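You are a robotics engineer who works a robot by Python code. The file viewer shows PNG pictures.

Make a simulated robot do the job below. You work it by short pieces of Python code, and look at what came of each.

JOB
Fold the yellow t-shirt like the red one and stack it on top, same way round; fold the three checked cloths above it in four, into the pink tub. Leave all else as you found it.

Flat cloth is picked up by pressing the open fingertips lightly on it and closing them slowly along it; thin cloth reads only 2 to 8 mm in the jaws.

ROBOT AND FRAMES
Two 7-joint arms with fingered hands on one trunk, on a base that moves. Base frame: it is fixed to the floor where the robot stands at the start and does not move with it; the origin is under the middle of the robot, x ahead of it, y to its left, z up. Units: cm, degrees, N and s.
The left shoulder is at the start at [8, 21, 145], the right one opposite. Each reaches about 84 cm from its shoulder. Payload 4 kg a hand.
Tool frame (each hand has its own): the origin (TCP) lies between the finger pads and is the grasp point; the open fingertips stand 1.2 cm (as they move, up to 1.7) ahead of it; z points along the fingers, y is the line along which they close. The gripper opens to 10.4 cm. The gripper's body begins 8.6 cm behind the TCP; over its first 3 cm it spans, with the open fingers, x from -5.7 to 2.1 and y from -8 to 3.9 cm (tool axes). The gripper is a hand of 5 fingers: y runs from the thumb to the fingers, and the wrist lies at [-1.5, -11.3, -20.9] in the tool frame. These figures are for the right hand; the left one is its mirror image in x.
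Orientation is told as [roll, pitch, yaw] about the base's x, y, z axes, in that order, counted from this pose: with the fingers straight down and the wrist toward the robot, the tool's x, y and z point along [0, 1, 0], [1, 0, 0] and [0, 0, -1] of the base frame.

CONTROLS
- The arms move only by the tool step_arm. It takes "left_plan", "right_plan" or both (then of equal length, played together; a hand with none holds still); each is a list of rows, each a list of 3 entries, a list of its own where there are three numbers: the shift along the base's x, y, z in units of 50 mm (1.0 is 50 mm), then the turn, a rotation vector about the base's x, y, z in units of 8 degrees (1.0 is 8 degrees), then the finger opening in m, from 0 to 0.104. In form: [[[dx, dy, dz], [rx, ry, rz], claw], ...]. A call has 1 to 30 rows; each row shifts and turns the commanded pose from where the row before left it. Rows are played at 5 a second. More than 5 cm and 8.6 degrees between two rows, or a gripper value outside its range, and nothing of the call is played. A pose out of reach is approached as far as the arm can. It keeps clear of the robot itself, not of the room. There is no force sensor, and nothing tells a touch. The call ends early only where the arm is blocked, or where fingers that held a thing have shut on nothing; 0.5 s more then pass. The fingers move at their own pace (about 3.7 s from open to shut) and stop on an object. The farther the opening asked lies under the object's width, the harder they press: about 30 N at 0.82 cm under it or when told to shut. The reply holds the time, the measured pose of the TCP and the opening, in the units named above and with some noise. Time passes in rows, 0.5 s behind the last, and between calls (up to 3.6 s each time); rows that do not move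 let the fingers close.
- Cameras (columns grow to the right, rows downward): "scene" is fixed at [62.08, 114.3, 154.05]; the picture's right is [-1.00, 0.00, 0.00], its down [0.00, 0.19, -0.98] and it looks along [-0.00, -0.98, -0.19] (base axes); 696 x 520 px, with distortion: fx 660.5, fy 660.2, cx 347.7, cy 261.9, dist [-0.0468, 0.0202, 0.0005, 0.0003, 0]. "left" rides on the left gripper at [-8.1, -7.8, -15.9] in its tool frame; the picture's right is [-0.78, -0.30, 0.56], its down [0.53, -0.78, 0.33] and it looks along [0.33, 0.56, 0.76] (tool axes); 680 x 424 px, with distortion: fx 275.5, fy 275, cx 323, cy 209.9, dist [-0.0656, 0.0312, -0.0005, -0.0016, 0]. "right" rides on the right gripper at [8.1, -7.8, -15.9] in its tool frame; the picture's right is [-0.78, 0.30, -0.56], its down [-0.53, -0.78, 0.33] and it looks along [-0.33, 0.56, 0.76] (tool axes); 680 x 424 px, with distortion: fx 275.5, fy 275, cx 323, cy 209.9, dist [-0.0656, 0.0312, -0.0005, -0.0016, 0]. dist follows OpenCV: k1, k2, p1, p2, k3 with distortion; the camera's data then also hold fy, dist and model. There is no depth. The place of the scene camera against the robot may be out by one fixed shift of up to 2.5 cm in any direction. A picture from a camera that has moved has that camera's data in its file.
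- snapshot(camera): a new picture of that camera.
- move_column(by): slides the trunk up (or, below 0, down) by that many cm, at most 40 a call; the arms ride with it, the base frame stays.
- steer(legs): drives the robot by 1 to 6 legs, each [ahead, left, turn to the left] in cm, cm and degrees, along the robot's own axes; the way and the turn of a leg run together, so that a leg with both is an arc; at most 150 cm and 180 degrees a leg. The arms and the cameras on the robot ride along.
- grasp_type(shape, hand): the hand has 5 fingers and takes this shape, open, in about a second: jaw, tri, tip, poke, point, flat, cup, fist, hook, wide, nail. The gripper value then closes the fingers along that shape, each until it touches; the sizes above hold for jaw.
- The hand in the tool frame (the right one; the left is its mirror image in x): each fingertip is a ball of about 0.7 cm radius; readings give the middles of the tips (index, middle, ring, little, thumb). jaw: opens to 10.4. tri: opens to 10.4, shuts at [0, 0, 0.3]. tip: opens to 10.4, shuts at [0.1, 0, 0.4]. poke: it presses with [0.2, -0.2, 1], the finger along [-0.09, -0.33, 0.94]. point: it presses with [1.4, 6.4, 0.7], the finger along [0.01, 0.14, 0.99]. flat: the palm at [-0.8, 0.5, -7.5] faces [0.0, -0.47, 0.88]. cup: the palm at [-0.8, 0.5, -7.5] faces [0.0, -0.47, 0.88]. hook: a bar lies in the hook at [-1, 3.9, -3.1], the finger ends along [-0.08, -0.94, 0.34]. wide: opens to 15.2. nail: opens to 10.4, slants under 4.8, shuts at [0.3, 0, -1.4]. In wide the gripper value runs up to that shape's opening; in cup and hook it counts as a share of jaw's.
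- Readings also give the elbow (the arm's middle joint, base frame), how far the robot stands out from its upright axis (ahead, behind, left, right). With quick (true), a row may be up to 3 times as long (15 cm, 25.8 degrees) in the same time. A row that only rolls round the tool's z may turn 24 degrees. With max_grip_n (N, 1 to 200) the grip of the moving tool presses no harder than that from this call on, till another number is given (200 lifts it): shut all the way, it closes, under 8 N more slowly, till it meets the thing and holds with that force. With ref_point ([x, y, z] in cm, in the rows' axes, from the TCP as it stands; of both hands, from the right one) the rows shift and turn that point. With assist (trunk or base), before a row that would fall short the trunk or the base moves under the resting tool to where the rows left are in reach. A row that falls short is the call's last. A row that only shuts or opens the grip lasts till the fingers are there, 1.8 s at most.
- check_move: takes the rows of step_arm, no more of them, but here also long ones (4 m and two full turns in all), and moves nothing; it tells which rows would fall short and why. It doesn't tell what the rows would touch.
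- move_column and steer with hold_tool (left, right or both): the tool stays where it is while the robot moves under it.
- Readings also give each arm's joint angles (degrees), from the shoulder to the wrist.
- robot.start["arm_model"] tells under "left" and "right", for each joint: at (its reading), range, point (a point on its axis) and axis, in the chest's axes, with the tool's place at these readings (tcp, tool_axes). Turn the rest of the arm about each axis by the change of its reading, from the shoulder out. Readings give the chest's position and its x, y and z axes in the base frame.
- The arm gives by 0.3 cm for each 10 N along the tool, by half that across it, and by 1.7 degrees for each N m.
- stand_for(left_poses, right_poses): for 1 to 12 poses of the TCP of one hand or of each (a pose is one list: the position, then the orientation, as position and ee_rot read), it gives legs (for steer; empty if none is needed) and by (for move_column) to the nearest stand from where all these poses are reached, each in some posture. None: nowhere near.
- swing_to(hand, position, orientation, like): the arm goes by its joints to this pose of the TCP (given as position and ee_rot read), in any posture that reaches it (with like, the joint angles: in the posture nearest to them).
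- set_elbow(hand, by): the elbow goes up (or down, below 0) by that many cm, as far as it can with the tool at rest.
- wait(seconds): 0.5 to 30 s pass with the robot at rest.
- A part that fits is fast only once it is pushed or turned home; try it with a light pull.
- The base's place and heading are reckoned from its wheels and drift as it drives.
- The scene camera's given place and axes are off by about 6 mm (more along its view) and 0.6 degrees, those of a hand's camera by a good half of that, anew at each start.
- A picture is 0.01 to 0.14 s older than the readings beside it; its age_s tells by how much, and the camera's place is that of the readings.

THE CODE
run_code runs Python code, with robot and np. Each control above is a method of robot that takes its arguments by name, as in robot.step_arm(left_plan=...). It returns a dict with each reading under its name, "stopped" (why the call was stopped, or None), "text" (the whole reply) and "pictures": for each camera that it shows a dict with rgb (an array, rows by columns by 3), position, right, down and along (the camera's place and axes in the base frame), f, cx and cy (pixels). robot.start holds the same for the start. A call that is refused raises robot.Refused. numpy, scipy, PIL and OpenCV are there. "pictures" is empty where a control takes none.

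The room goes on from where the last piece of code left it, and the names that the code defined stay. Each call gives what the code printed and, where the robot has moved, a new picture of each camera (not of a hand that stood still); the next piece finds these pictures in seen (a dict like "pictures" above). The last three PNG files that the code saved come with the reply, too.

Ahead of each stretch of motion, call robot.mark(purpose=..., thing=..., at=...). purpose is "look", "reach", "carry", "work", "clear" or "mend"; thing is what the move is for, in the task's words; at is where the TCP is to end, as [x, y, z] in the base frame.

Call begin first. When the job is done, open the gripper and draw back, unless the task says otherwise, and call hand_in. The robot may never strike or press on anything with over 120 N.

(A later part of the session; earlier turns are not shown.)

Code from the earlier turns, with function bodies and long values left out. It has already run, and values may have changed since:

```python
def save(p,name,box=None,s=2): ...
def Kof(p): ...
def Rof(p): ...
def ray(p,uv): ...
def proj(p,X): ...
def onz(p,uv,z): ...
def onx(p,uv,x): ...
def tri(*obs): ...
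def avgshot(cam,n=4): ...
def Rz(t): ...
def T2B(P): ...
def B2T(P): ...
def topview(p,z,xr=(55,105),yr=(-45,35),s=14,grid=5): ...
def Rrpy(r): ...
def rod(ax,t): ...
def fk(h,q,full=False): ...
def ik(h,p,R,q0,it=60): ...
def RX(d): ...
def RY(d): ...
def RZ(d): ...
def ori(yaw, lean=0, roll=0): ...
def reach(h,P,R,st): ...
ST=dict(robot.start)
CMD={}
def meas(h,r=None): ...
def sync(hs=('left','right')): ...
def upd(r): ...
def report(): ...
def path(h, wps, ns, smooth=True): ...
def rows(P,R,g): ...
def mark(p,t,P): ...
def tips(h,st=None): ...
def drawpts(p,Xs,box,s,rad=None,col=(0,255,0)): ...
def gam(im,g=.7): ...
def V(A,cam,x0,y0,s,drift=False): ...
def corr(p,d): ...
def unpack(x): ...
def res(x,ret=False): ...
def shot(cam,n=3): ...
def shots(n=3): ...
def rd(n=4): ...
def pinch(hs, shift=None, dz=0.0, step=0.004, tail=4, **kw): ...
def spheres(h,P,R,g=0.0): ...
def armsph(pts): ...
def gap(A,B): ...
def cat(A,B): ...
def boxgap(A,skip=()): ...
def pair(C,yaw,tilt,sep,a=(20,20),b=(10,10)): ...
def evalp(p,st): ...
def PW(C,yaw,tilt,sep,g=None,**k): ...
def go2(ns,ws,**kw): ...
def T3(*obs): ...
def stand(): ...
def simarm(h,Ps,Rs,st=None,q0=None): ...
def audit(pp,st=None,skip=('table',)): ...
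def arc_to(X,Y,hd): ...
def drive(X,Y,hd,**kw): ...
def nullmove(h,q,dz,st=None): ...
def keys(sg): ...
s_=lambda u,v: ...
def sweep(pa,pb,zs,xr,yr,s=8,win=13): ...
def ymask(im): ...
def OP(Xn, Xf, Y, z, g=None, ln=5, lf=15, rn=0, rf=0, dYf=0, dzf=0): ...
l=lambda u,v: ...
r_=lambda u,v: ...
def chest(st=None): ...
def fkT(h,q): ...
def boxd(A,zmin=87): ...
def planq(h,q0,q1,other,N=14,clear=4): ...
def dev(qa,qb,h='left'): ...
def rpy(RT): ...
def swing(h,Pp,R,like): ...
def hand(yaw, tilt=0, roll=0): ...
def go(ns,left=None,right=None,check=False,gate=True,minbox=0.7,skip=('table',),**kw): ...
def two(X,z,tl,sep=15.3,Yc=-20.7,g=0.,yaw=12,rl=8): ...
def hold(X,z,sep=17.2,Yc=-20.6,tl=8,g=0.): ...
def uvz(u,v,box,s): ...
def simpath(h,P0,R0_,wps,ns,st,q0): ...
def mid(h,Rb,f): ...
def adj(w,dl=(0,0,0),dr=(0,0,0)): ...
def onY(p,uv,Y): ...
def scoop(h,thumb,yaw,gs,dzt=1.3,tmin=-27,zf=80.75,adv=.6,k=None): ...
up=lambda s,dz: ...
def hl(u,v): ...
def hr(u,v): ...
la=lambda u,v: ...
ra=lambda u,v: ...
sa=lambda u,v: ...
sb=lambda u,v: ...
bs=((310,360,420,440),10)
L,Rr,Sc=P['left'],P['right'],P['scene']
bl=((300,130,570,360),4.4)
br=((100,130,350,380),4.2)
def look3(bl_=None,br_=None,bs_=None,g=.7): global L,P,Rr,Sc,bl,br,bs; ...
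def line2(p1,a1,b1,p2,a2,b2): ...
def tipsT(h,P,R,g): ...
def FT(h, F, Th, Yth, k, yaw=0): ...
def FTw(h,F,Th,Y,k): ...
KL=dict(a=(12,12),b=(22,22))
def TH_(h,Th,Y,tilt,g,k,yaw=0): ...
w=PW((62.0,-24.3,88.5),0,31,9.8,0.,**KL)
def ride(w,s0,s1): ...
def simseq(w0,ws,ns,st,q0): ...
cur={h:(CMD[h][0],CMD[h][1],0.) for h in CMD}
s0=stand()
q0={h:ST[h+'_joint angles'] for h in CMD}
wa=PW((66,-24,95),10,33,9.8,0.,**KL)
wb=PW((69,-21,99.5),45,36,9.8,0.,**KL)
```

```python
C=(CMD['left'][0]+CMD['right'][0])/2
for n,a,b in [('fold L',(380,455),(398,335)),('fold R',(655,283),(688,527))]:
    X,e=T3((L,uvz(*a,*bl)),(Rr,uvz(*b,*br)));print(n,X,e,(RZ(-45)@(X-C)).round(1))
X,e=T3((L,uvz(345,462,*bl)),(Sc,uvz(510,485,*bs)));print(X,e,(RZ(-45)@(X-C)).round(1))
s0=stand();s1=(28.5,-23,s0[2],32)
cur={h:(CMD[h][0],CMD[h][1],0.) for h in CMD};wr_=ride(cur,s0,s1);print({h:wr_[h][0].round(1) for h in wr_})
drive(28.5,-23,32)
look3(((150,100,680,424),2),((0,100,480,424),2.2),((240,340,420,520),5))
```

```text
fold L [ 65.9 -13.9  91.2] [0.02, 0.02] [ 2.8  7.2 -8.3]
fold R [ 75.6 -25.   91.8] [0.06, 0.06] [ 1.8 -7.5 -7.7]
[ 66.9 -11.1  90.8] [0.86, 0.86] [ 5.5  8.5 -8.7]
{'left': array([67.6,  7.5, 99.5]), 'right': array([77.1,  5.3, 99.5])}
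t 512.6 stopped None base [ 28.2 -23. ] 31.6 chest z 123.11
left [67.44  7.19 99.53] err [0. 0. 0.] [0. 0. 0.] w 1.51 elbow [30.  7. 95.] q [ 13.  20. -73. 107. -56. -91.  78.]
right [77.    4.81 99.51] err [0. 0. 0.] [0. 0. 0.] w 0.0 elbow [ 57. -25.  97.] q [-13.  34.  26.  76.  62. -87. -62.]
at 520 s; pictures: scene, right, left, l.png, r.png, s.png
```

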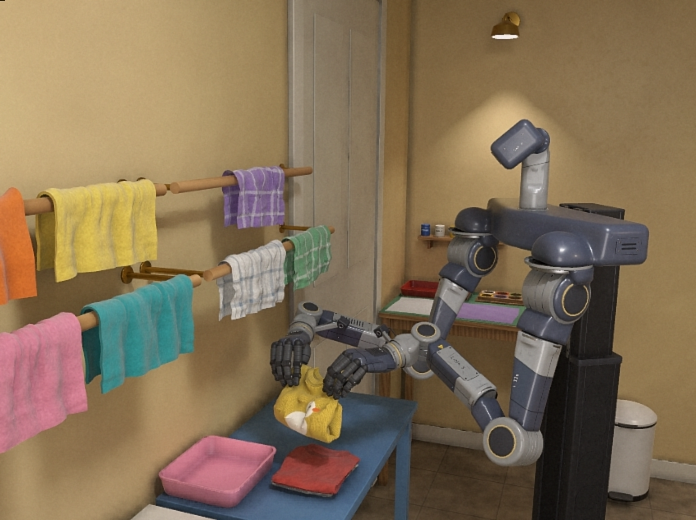

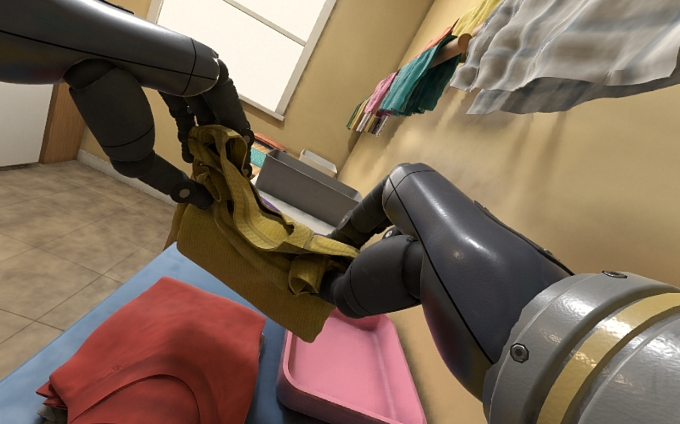

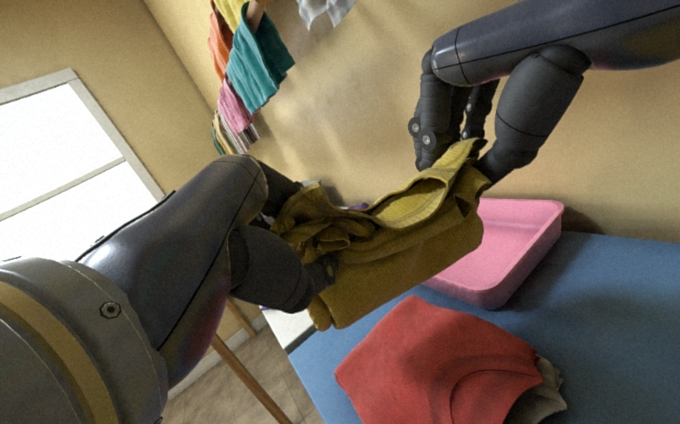

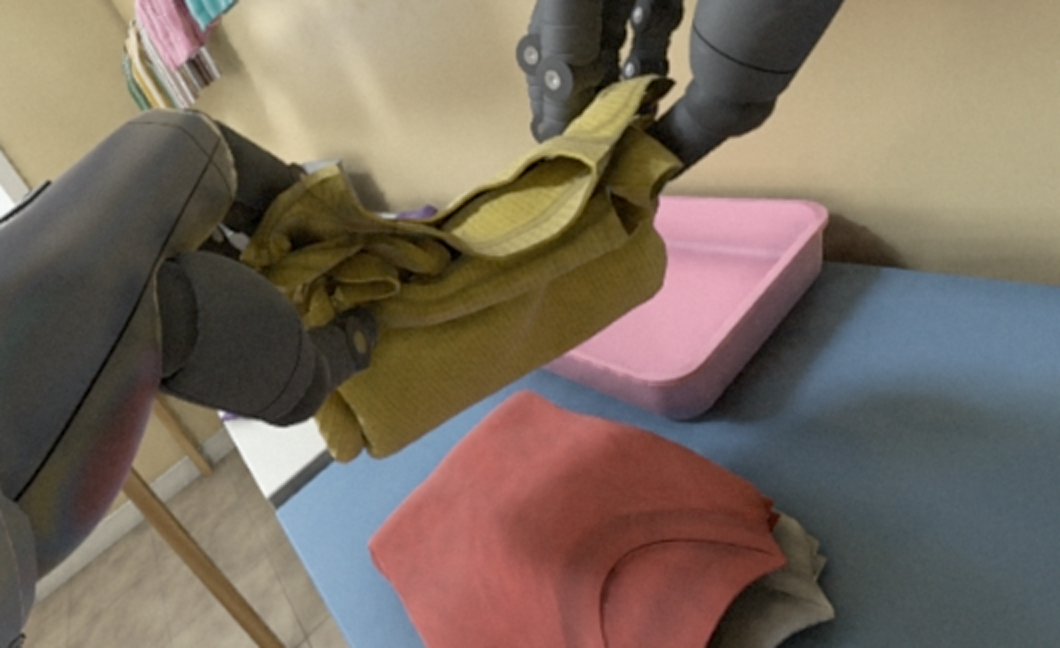

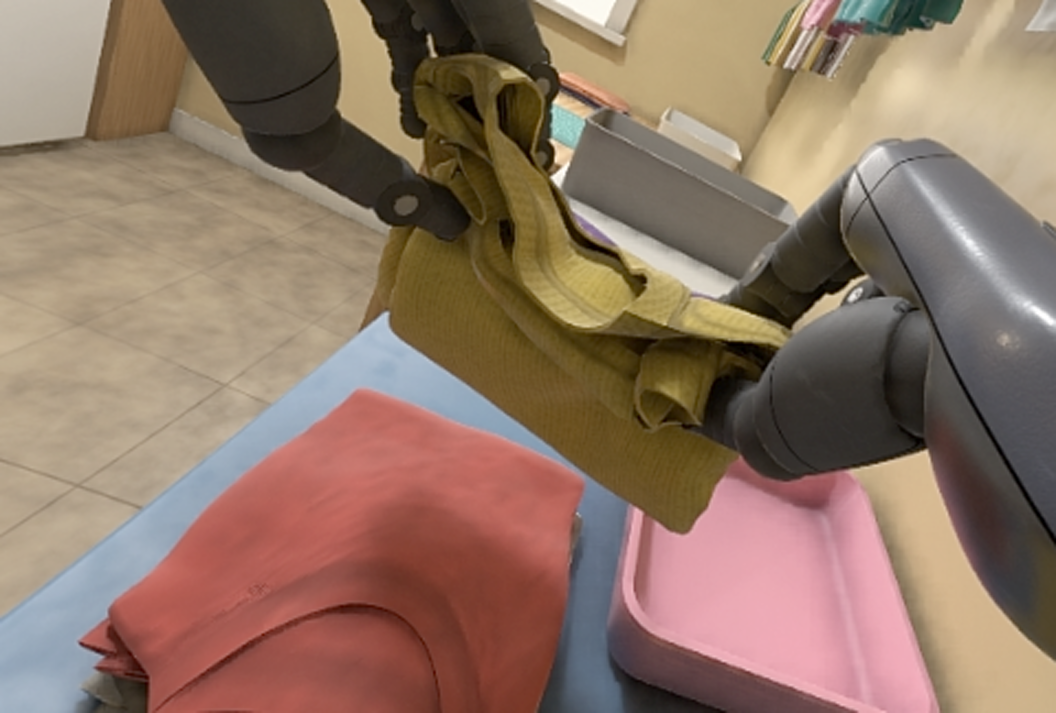

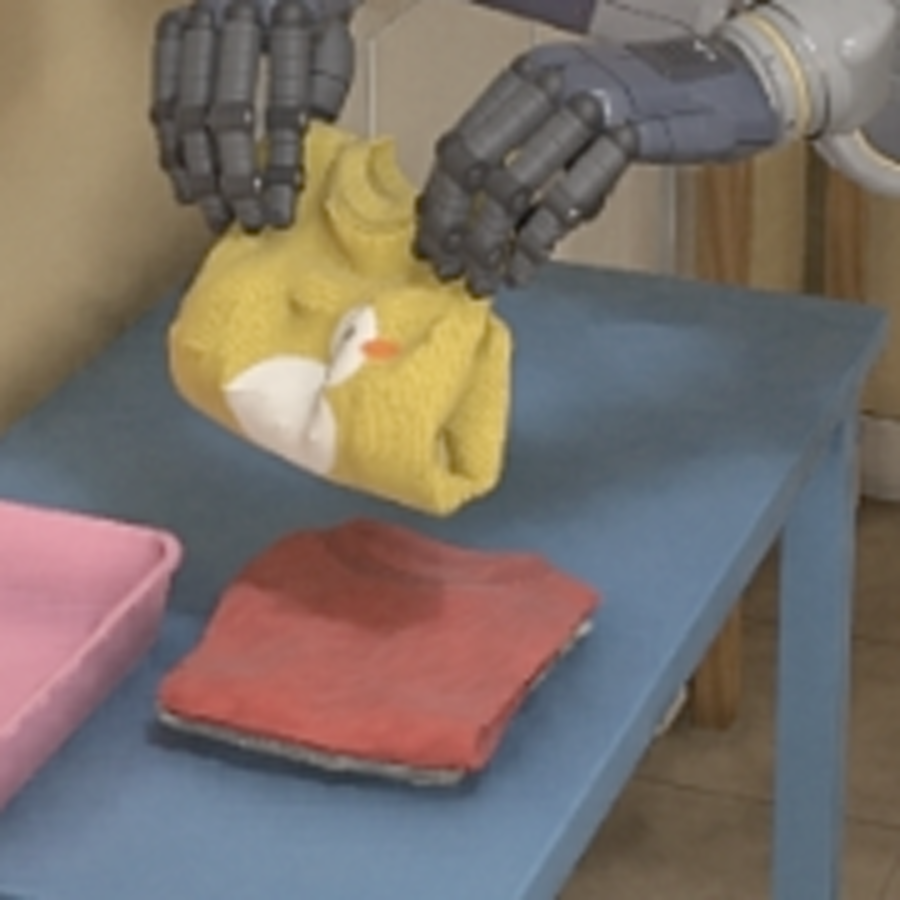

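```python
for n,a,b in [('red fold far',(525,392),(583,482)),('red fold near',(370,545),(358,388)),('collar mid',(607,585),(375,605)),('tub corner',(665,378),(628,622))]:
    print(n,T3((L,uvz(*a,*bl)),(Rr,uvz(*b,*br))))
tv=[topview(p,82.8,(56,86),(-6,24),20,2) for p in (L,Rr)]
save(gam(np.hstack(tv),.8),'tv.png',None,1)
```

```text
red fold far (array([77.3, 17.2, 82.4]), [0.11, 0.11])
red fold near (array([63.5, 16.1, 82.8]), [0.13, 0.13])
collar mid (array([70.6,  5.5, 82.3]), [0.26, 0.26])
tub corner (array([81.3,  8.8, 83.4]), [0.24, 0.24])
at 520 s; pictures: tv.png
```

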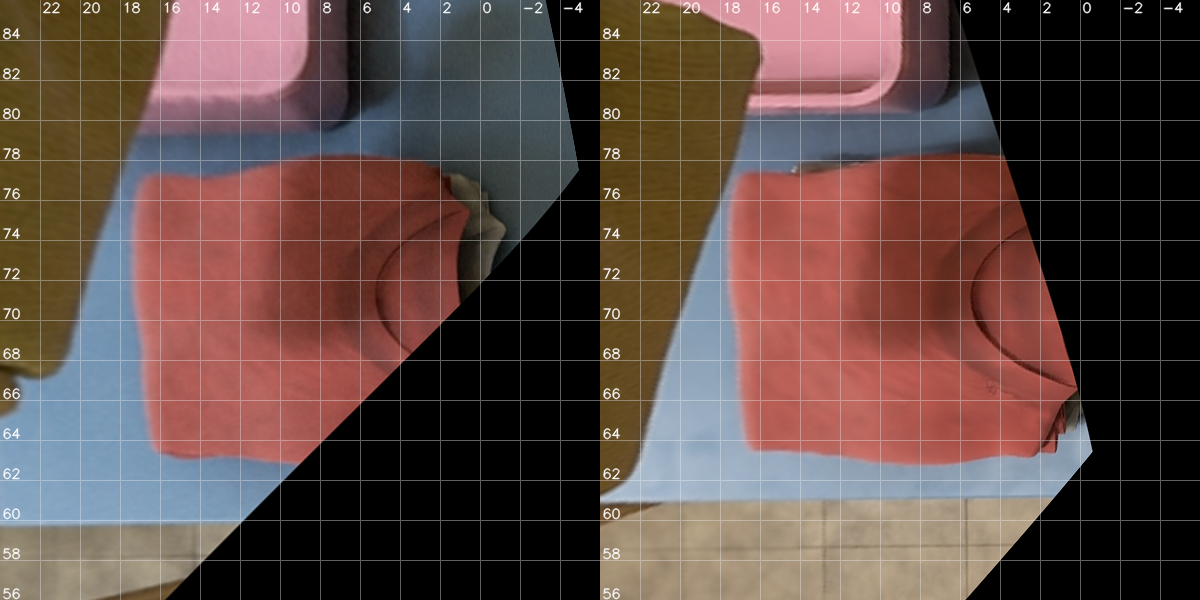

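```python
XC=70.6
lay=[PW((XC,11.0,97.0),92,38,9.8,0.,**KL),PW((XC,11.3,92.2),92,38,9.8,0.,**KL),PW((XC,8.8,89.7),92,38,9.8,0.,**KL),PW((XC,6.6,87.0),92,36,9.8,0.,**KL)]
ns=[5,4,4,4]
pp={h:path(h,[w[h] for w in lay],ns) for h in ('left','right')};S=audit(pp)
mark('carry','yellow t-shirt',(XC,5.8,85.2))
go2(ns,lay)
look3(((150,100,680,424),2),((0,100,480,424),2.2),((250,400,380,510),8))
```

```text
left ik err 0.00 margin 17 box (np.float64(14.7), 'tub') arm-table (np.float64(13.2), 'table') q [-17.  13. -45.  80. -68. -96. 102.]
right ik err 0.00 margin 27 box (np.float64(4.2), 'green') arm-table (np.float64(6.5), 'green') q [ -3.  42.  10.  36.  71. -86. -91.]
arms gap 3.5
t 524.7 stopped None base [ 28.2 -23. ] 31.6 chest z 123.07
left [65.78  6.52 86.97] err [ 0.07  0.09 -0.03] [-0.1  0.2 -0.2] w 1.51 elbow [31.  5. 94.] q [  -1.   19.  -69.   81.  -59. -102.  105.]
right [75.5   6.88 87.09] err [0.   0.11 0.09] [ 0.1  0.1 -0.3] w 0.0 elbow [ 60. -25.  99.] q [ -8.  42.  22.  39.  63. -89. -91.]
at 525 s; pictures: scene, right, left, l.png, r.png, s.png
```

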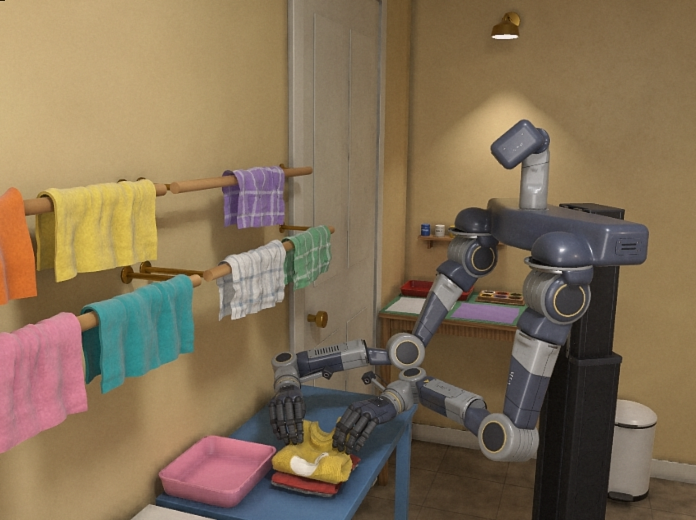

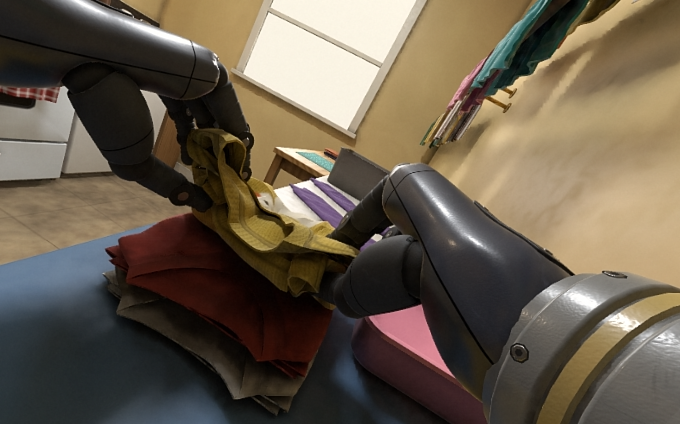

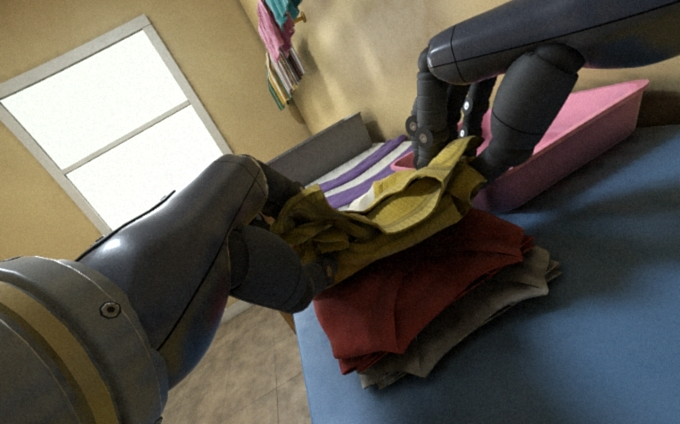

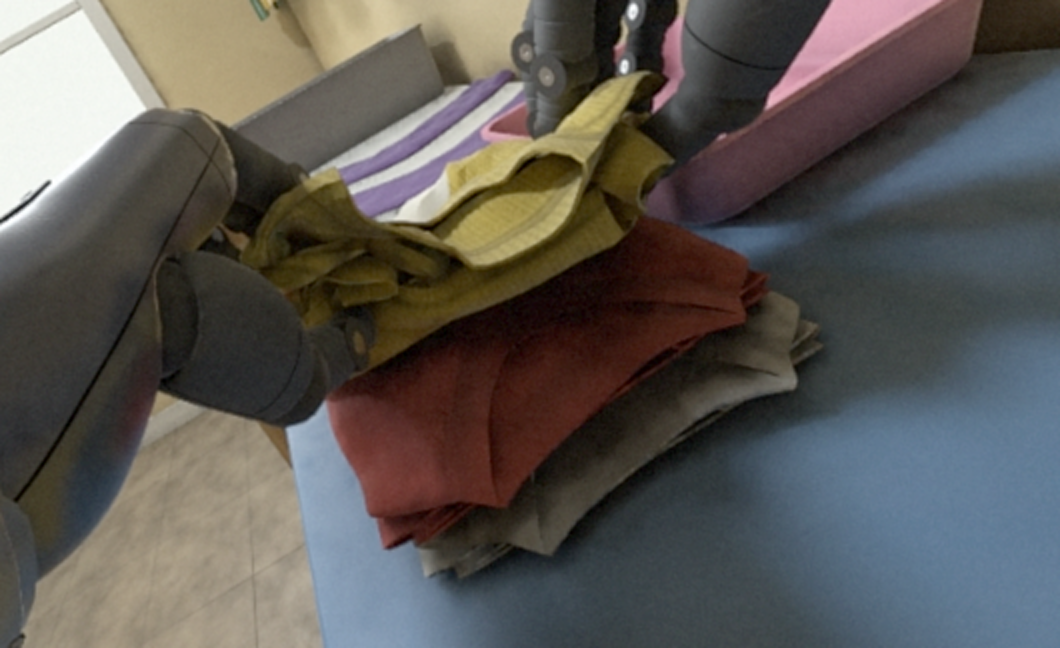

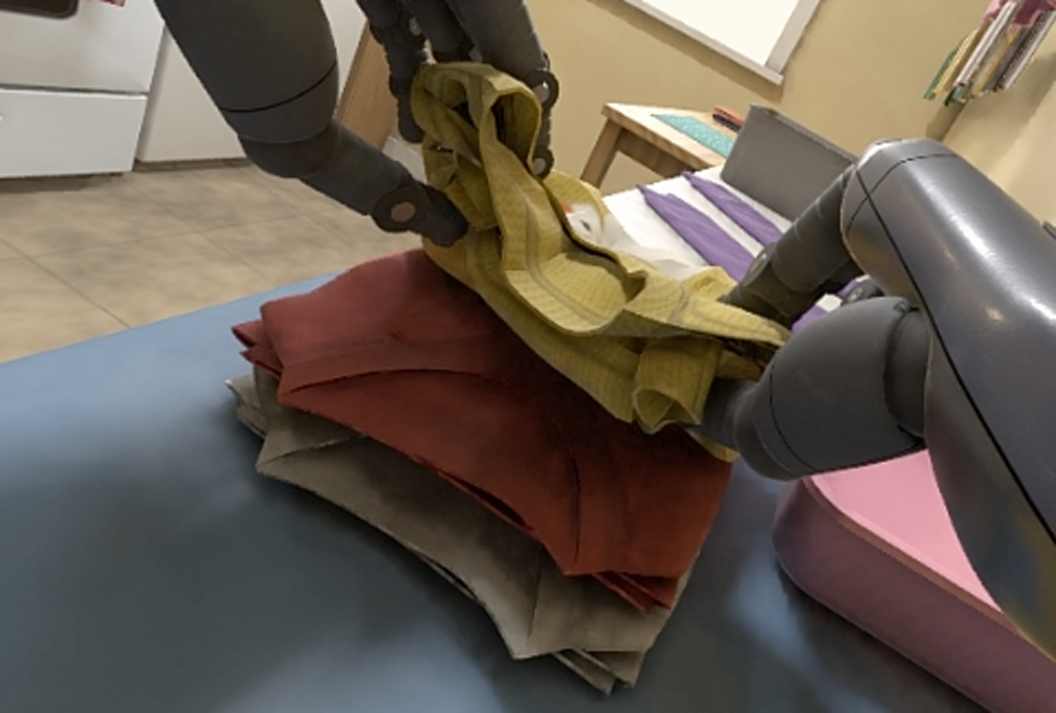

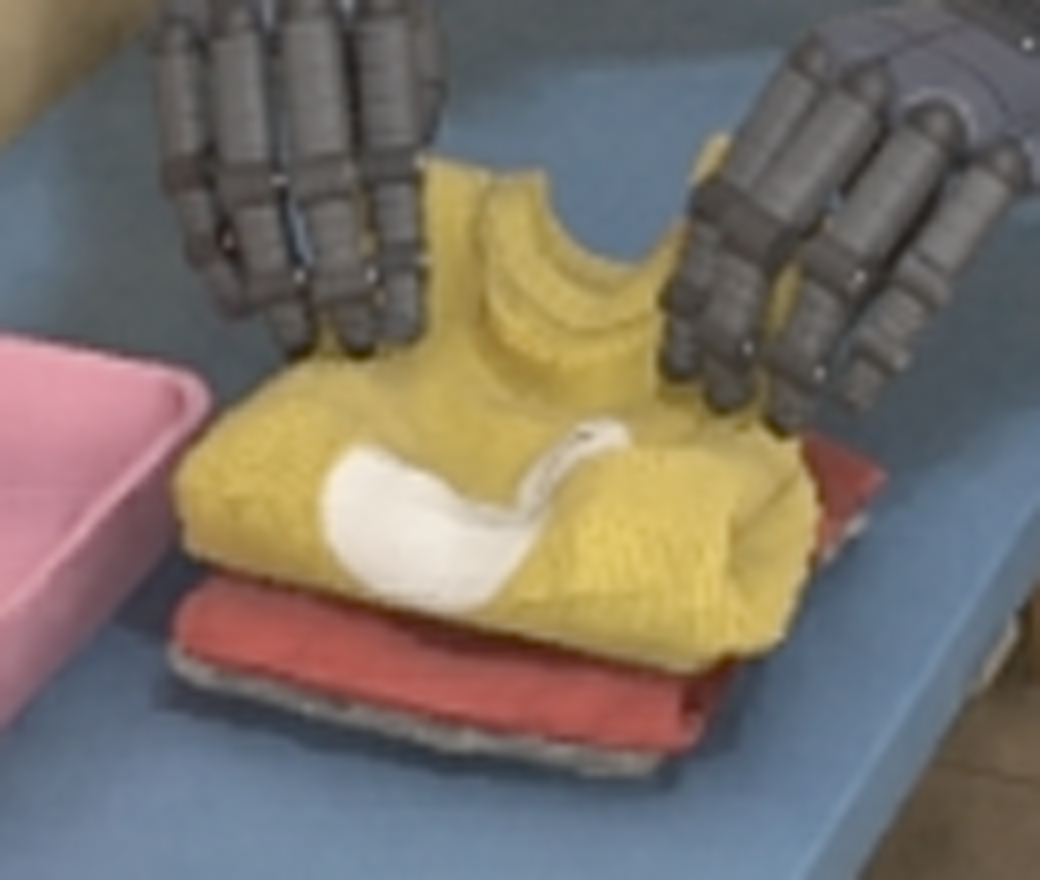

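```python
def loc(w,O,yaw): return (np.array([O[0],O[1],0])+RZ(yaw)@w[0],RZ(yaw)@w[1],w[2])
O=(XC,0,0)
seq=[PW((XC,6.2,85.5),92,34,9.8,0.,**KL)]
for F,Th,y in [((7.3,85.6),(4.4,84.4),5.2),((7.3,85.6),(2.0,84.4),5.6),((7.3,85.7),(-1.3,84.5),6.2)]:
    w={}
    for h,s in (('left',1),('right',-1)):
        ww,x,t=FT(h,F,Th,s*y-.2,KL);w[h]=loc(ww,O,92)
    print(x.round(1),t.round(1).tolist());seq.append(w)
ns=[3,4,5,7]
pp={h:path(h,[w[h] for w in seq],ns) for h in ('left','right')};S=audit(pp)
print([round(float(gap(a[3],b[3])),1) for a,b in zip(S['left'],S['right'])],[round(s[2]) for s in S['left']],[round(s[2]) for s in S['right']])
print(robot.check_move(**{h+'_plan':rows(*pp[h]) for h in pp})['text'][:300])
```

```text
[21.8  1.7] [[7.0, -4.2, 85.8], [7.6, -5.7, 85.4], [8.1, -7.4, 85.3], [8.1, -9.3, 86.2], [4.4, -5.4, 84.4]]
[10.4  4. ] [[7.1, -4.2, 85.9], [7.5, -5.7, 85.3], [8.0, -7.3, 85.2], [8.2, -9.2, 86.0], [2.0, -5.8, 84.4]]
[4.8 7.3] [[7.1, -4.1, 86.0], [7.5, -5.6, 85.4], [8.0, -7.3, 85.2], [8.2, -9.2, 86.1], [-1.3, -6.4, 84.5]]
left ik err 0.00 margin 13 box (np.float64(14.2), 'tub') arm-table (np.float64(12.6), 'table') q [-17.  11. -36.  95. -43. -92. 101.]
right ik err 0.00 margin 26 box (np.float64(2.2), 'tub') arm-table (np.float64(9.4), 'wall') q [ -1.  47.  -3.  42.  52. -89. -64.]
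arms gap 2.4
[2.4, 2.6, 2.8, 2.9, 3.0, 3.2, 3.5, 3.8, 4.0, 4.3, 4.6, 4.9, 5.2, 5.3, 5.4, 5.6, 5.7, 5.8, 6.0, 6.1] [13, 15, 16, 16, 18, 19, 20, 21, 22, 22, 23, 23, 23, 23, 23, 23, 23, 23, 23, 23] [26, 27, 27, 27, 28, 28, 28, 29, 28, 28, 28, 28, 27, 27, 27, 27, 26, 26, 26, 26]
every row is in reach
left fingertips at the last pose, as now bent (base frame): [[63.8, -18.6, 85.5], [62.4, -17.7, 84.9], [60.8, -17.3, 84.5], [59.2, -16.4, 85.2], [62.0, -20.1, 85.2]]
right fingertips at the last pose, as now bent (base frame): [[72.4, -22.4, 85.2], [73.6, -22.4, 84.8], [75.3, -
at 525 s; pictures: scene
```

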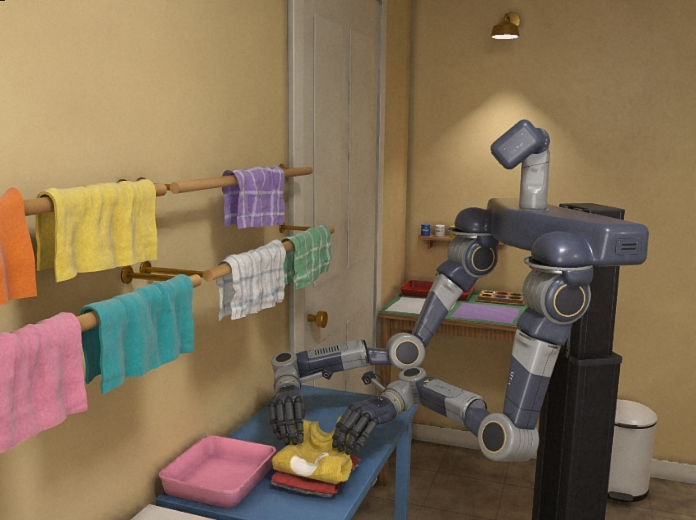

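```python
go2(ns,seq)
look3(((200,100,600,424),2.8),((60,100,440,424),2.8),((250,400,380,510),8))
```

```text
t 529.0 stopped None base [ 28.2 -23. ] 31.6 chest z 123.07
left [65.37  2.81 85.35] err [ 0.11 -0.   -0.09] [-0.2 -0.  -0.1] w 7.54 elbow [29.  4. 94.] q [  1.  15. -59.  95. -37. -96. 105.]
right [76.15  3.32 85.45] err [0.02 0.13 0.01] [ 0.2 -0.2 -0.3] w 7.1 elbow [ 62. -24. 101.] q [ -7.  46.  10.  45.  43. -92. -66.]
at 529 s; pictures: scene, right, left, l.png, r.png, s.png
```

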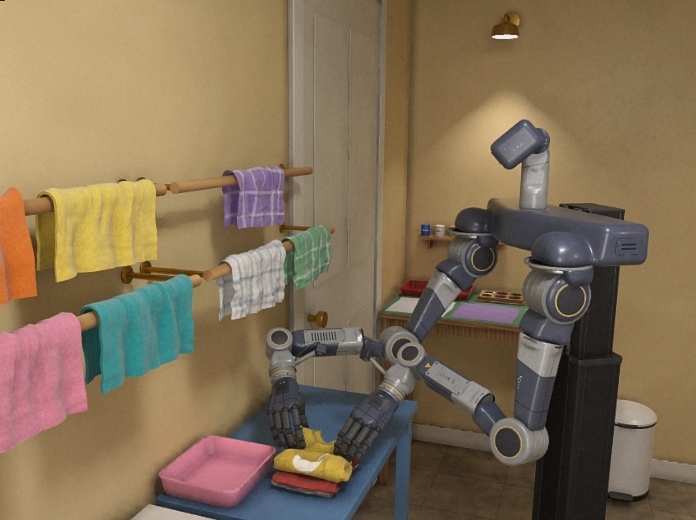

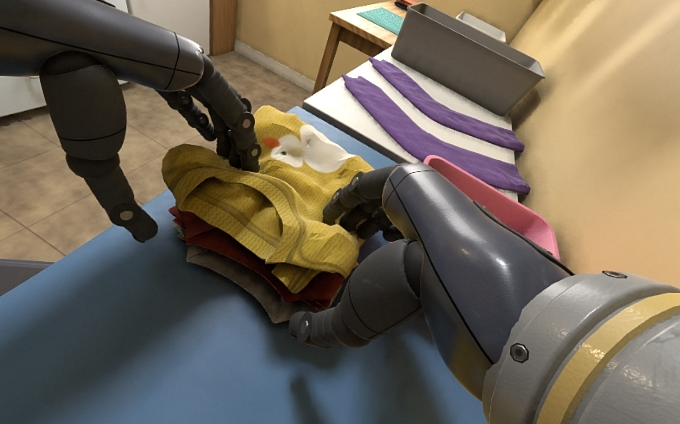

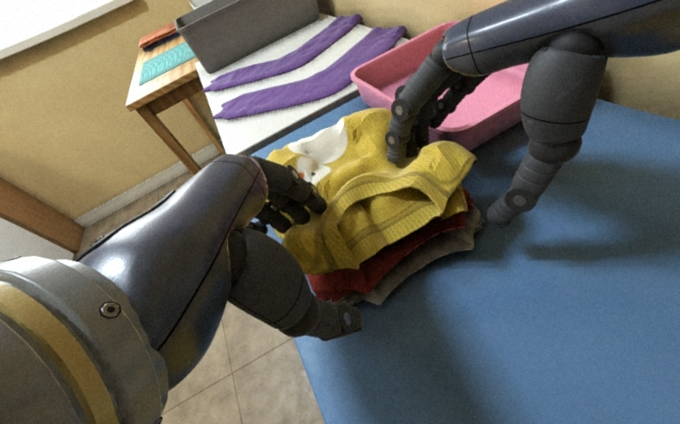

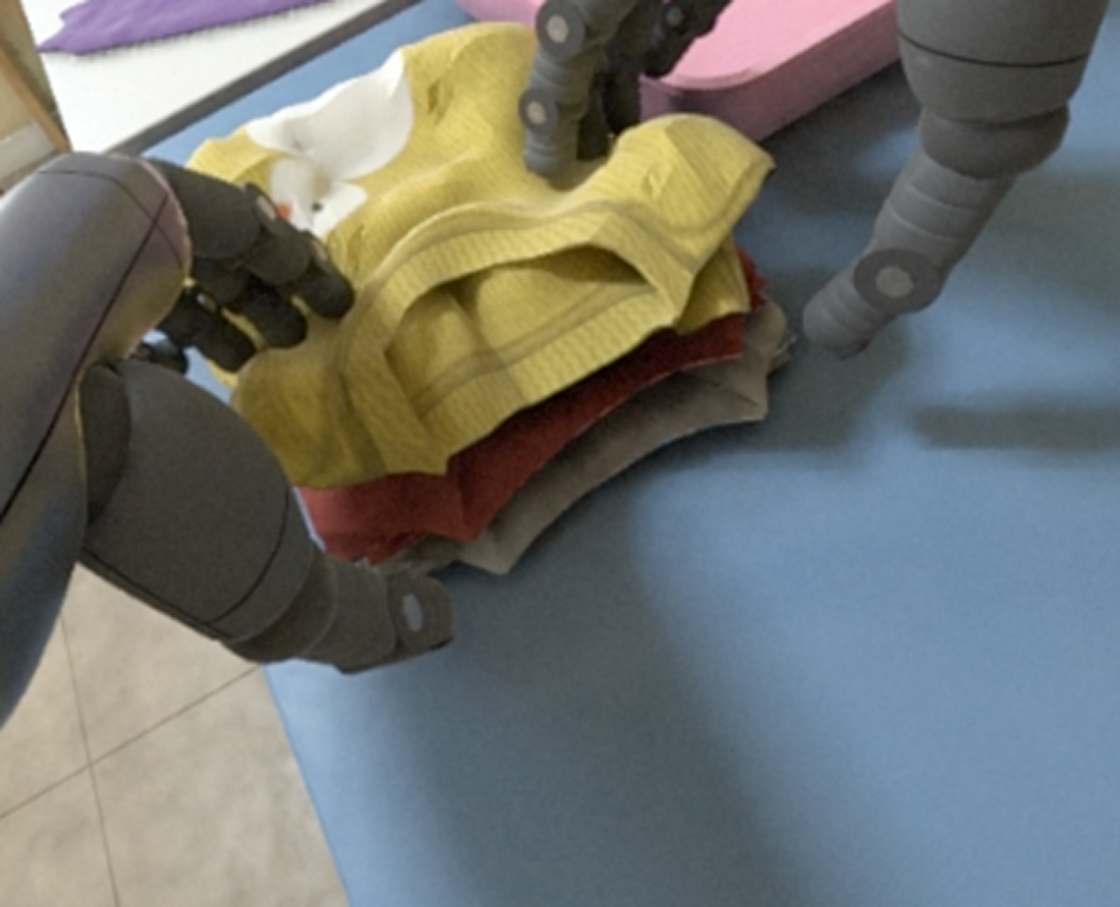

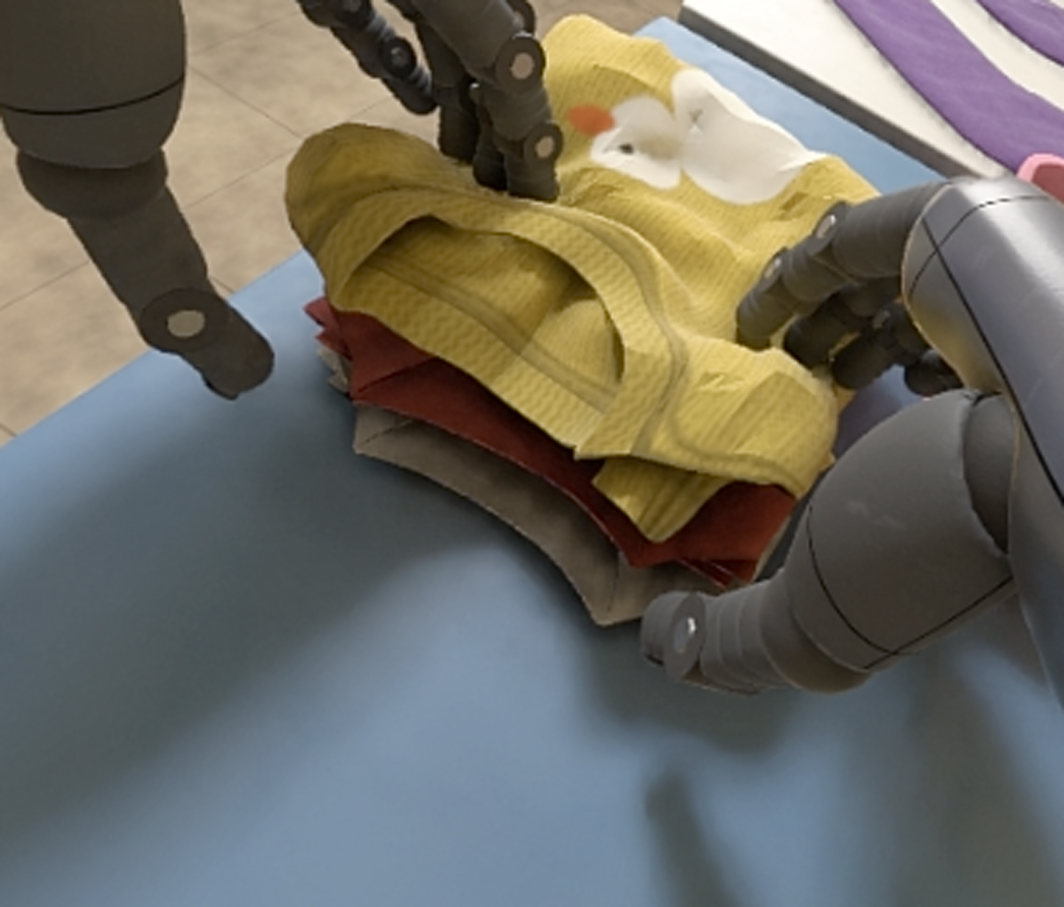

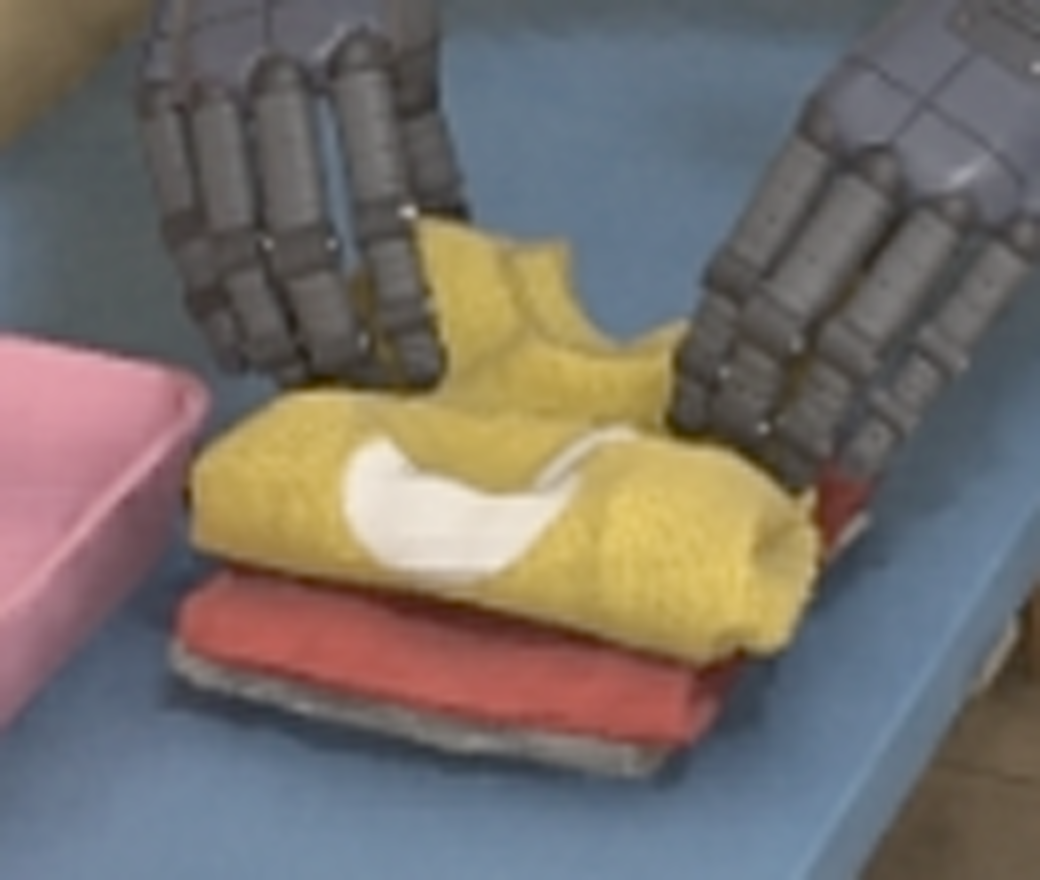

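```python
mark('clear','yellow t-shirt',(70.6,3,94))
w1={h:(CMD[h][0]+[0,.2,3.5],None,None) for h in CMD}
w2={'left':(CMD['left'][0]+[-1,1,9.5],None,None),'right':(CMD['right'][0]+[1,1,9.5],None,None)}
pp={h:path(h,[w[h] for w in [w1,w2]],[3,3]) for h in ('left','right')};S=audit(pp)
go2([3,3],[w1,w2])
look3(((280,120,600,424),3.2),((60,120,380,424),3.2),((250,400,380,510),8))
```

```text
left ik err 0.00 margin 6 box (np.float64(14.8), 'tub') arm-table (np.float64(19.5), 'table') q [ -10.   21.  -43.  107.  -37. -109.   91.]
right ik err 0.00 margin 16 box (np.float64(-0.0), 'green') arm-table (np.float64(1.6), 'green') q [ -4.  53.   2.  49.  49. -99. -55.]
arms gap 4.7
left ik err 0.00 margin 6 box (np.float64(14.8), 'tub') arm-table (np.float64(19.5), 'table') q [ -10.   21.  -43.  107.  -37. -109.   91.]
right ik err 0.00 margin 16 box (np.float64(-0.0), 'green') arm-table (np.float64(1.6), 'green') q [ -4.  53.   2.  49.  49. -99. -55.]
arms gap 4.7
Traceback (most recent call last):
  File "code204", line 5, in <module>
    go2([3,3],[w1,w2])
    ~~~^^^^^^^^^^^^^^^
  File "code29", line 5, in go2
    def go2(ns,ws,**kw): return go(ns,left=[w['left'] for w in ws],right=[w['right'] for w in ws],**kw)
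                                ~~^^^^^^^^^^^^^^^^^^^^^^^^^^^^^^^^^^^^^^^^^^^^^^^^^^^^^^^^^^^^^^^^^^^^^
  File "code66", line 12, in go
    if b[0]<minbox: audit(pp,skip=skip);raise RuntimeError('near '+str(b))
                                        ^^^^^^^^^^^^^^^^^^^^^^^^^^^^^^^^^^
RuntimeError: near (np.float64(-0.0), 'green')
at 529 s; pictures: scene
```

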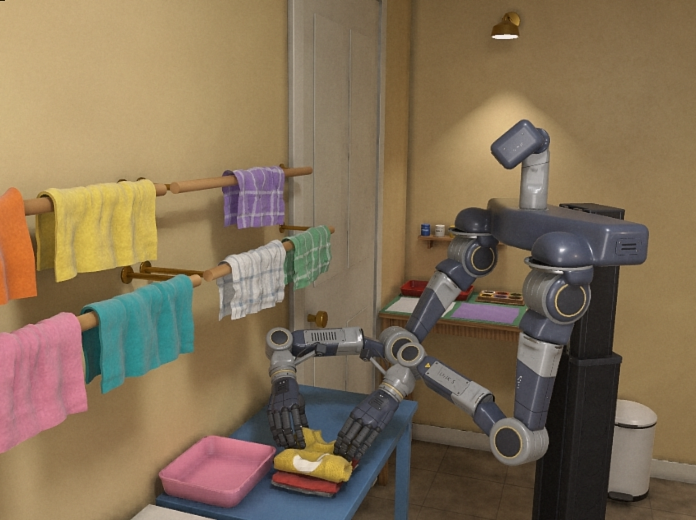

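```python
w1={h:(CMD[h][0]+[0,.2,3.3],None,None) for h in CMD}
w2=PW((70,4.5,93),74,10,12,None,**KL)
pp={h:path(h,[w[h] for w in [w1,w2]],[3,4]) for h in ('left','right')};S=audit(pp)
go2([3,4],[w1,w2])
look3(((280,120,600,424),3.2),((60,120,380,424),3.2),((250,400,380,510),8))
```

```text
left ik err 0.00 margin 15 box (np.float64(14.8), 'tub') arm-table (np.float64(19.5), 'table') q [  8.   6. -49. 114. -37. -82.  70.]
right ik err 0.00 margin 20 box (np.float64(2.2), 'tub') arm-table (np.float64(5.5), 'green') q [ -5.  35.   7.  73.  48. -89. -43.]
arms gap 4.7
t 531.1 stopped None base [ 28.2 -23. ] 31.6 chest z 123.07
left [64.22  6.2  92.94] err [-0.01  0.05 -0.06] [-0.3  0.2 -0.1] w 7.54 elbow [24.  2. 93.] q [ 20.   7. -61. 115. -36. -83.  71.]
right [75.68  2.99 93.03] err [-0.09  0.15  0.03] [-0.2  0.   0. ] w 7.1 elbow [ 58. -26.  98.] q [-10.  36.  15.  74.  44. -91. -44.]
at 531 s; pictures: scene, right, left, l.png, r.png, s.png
```

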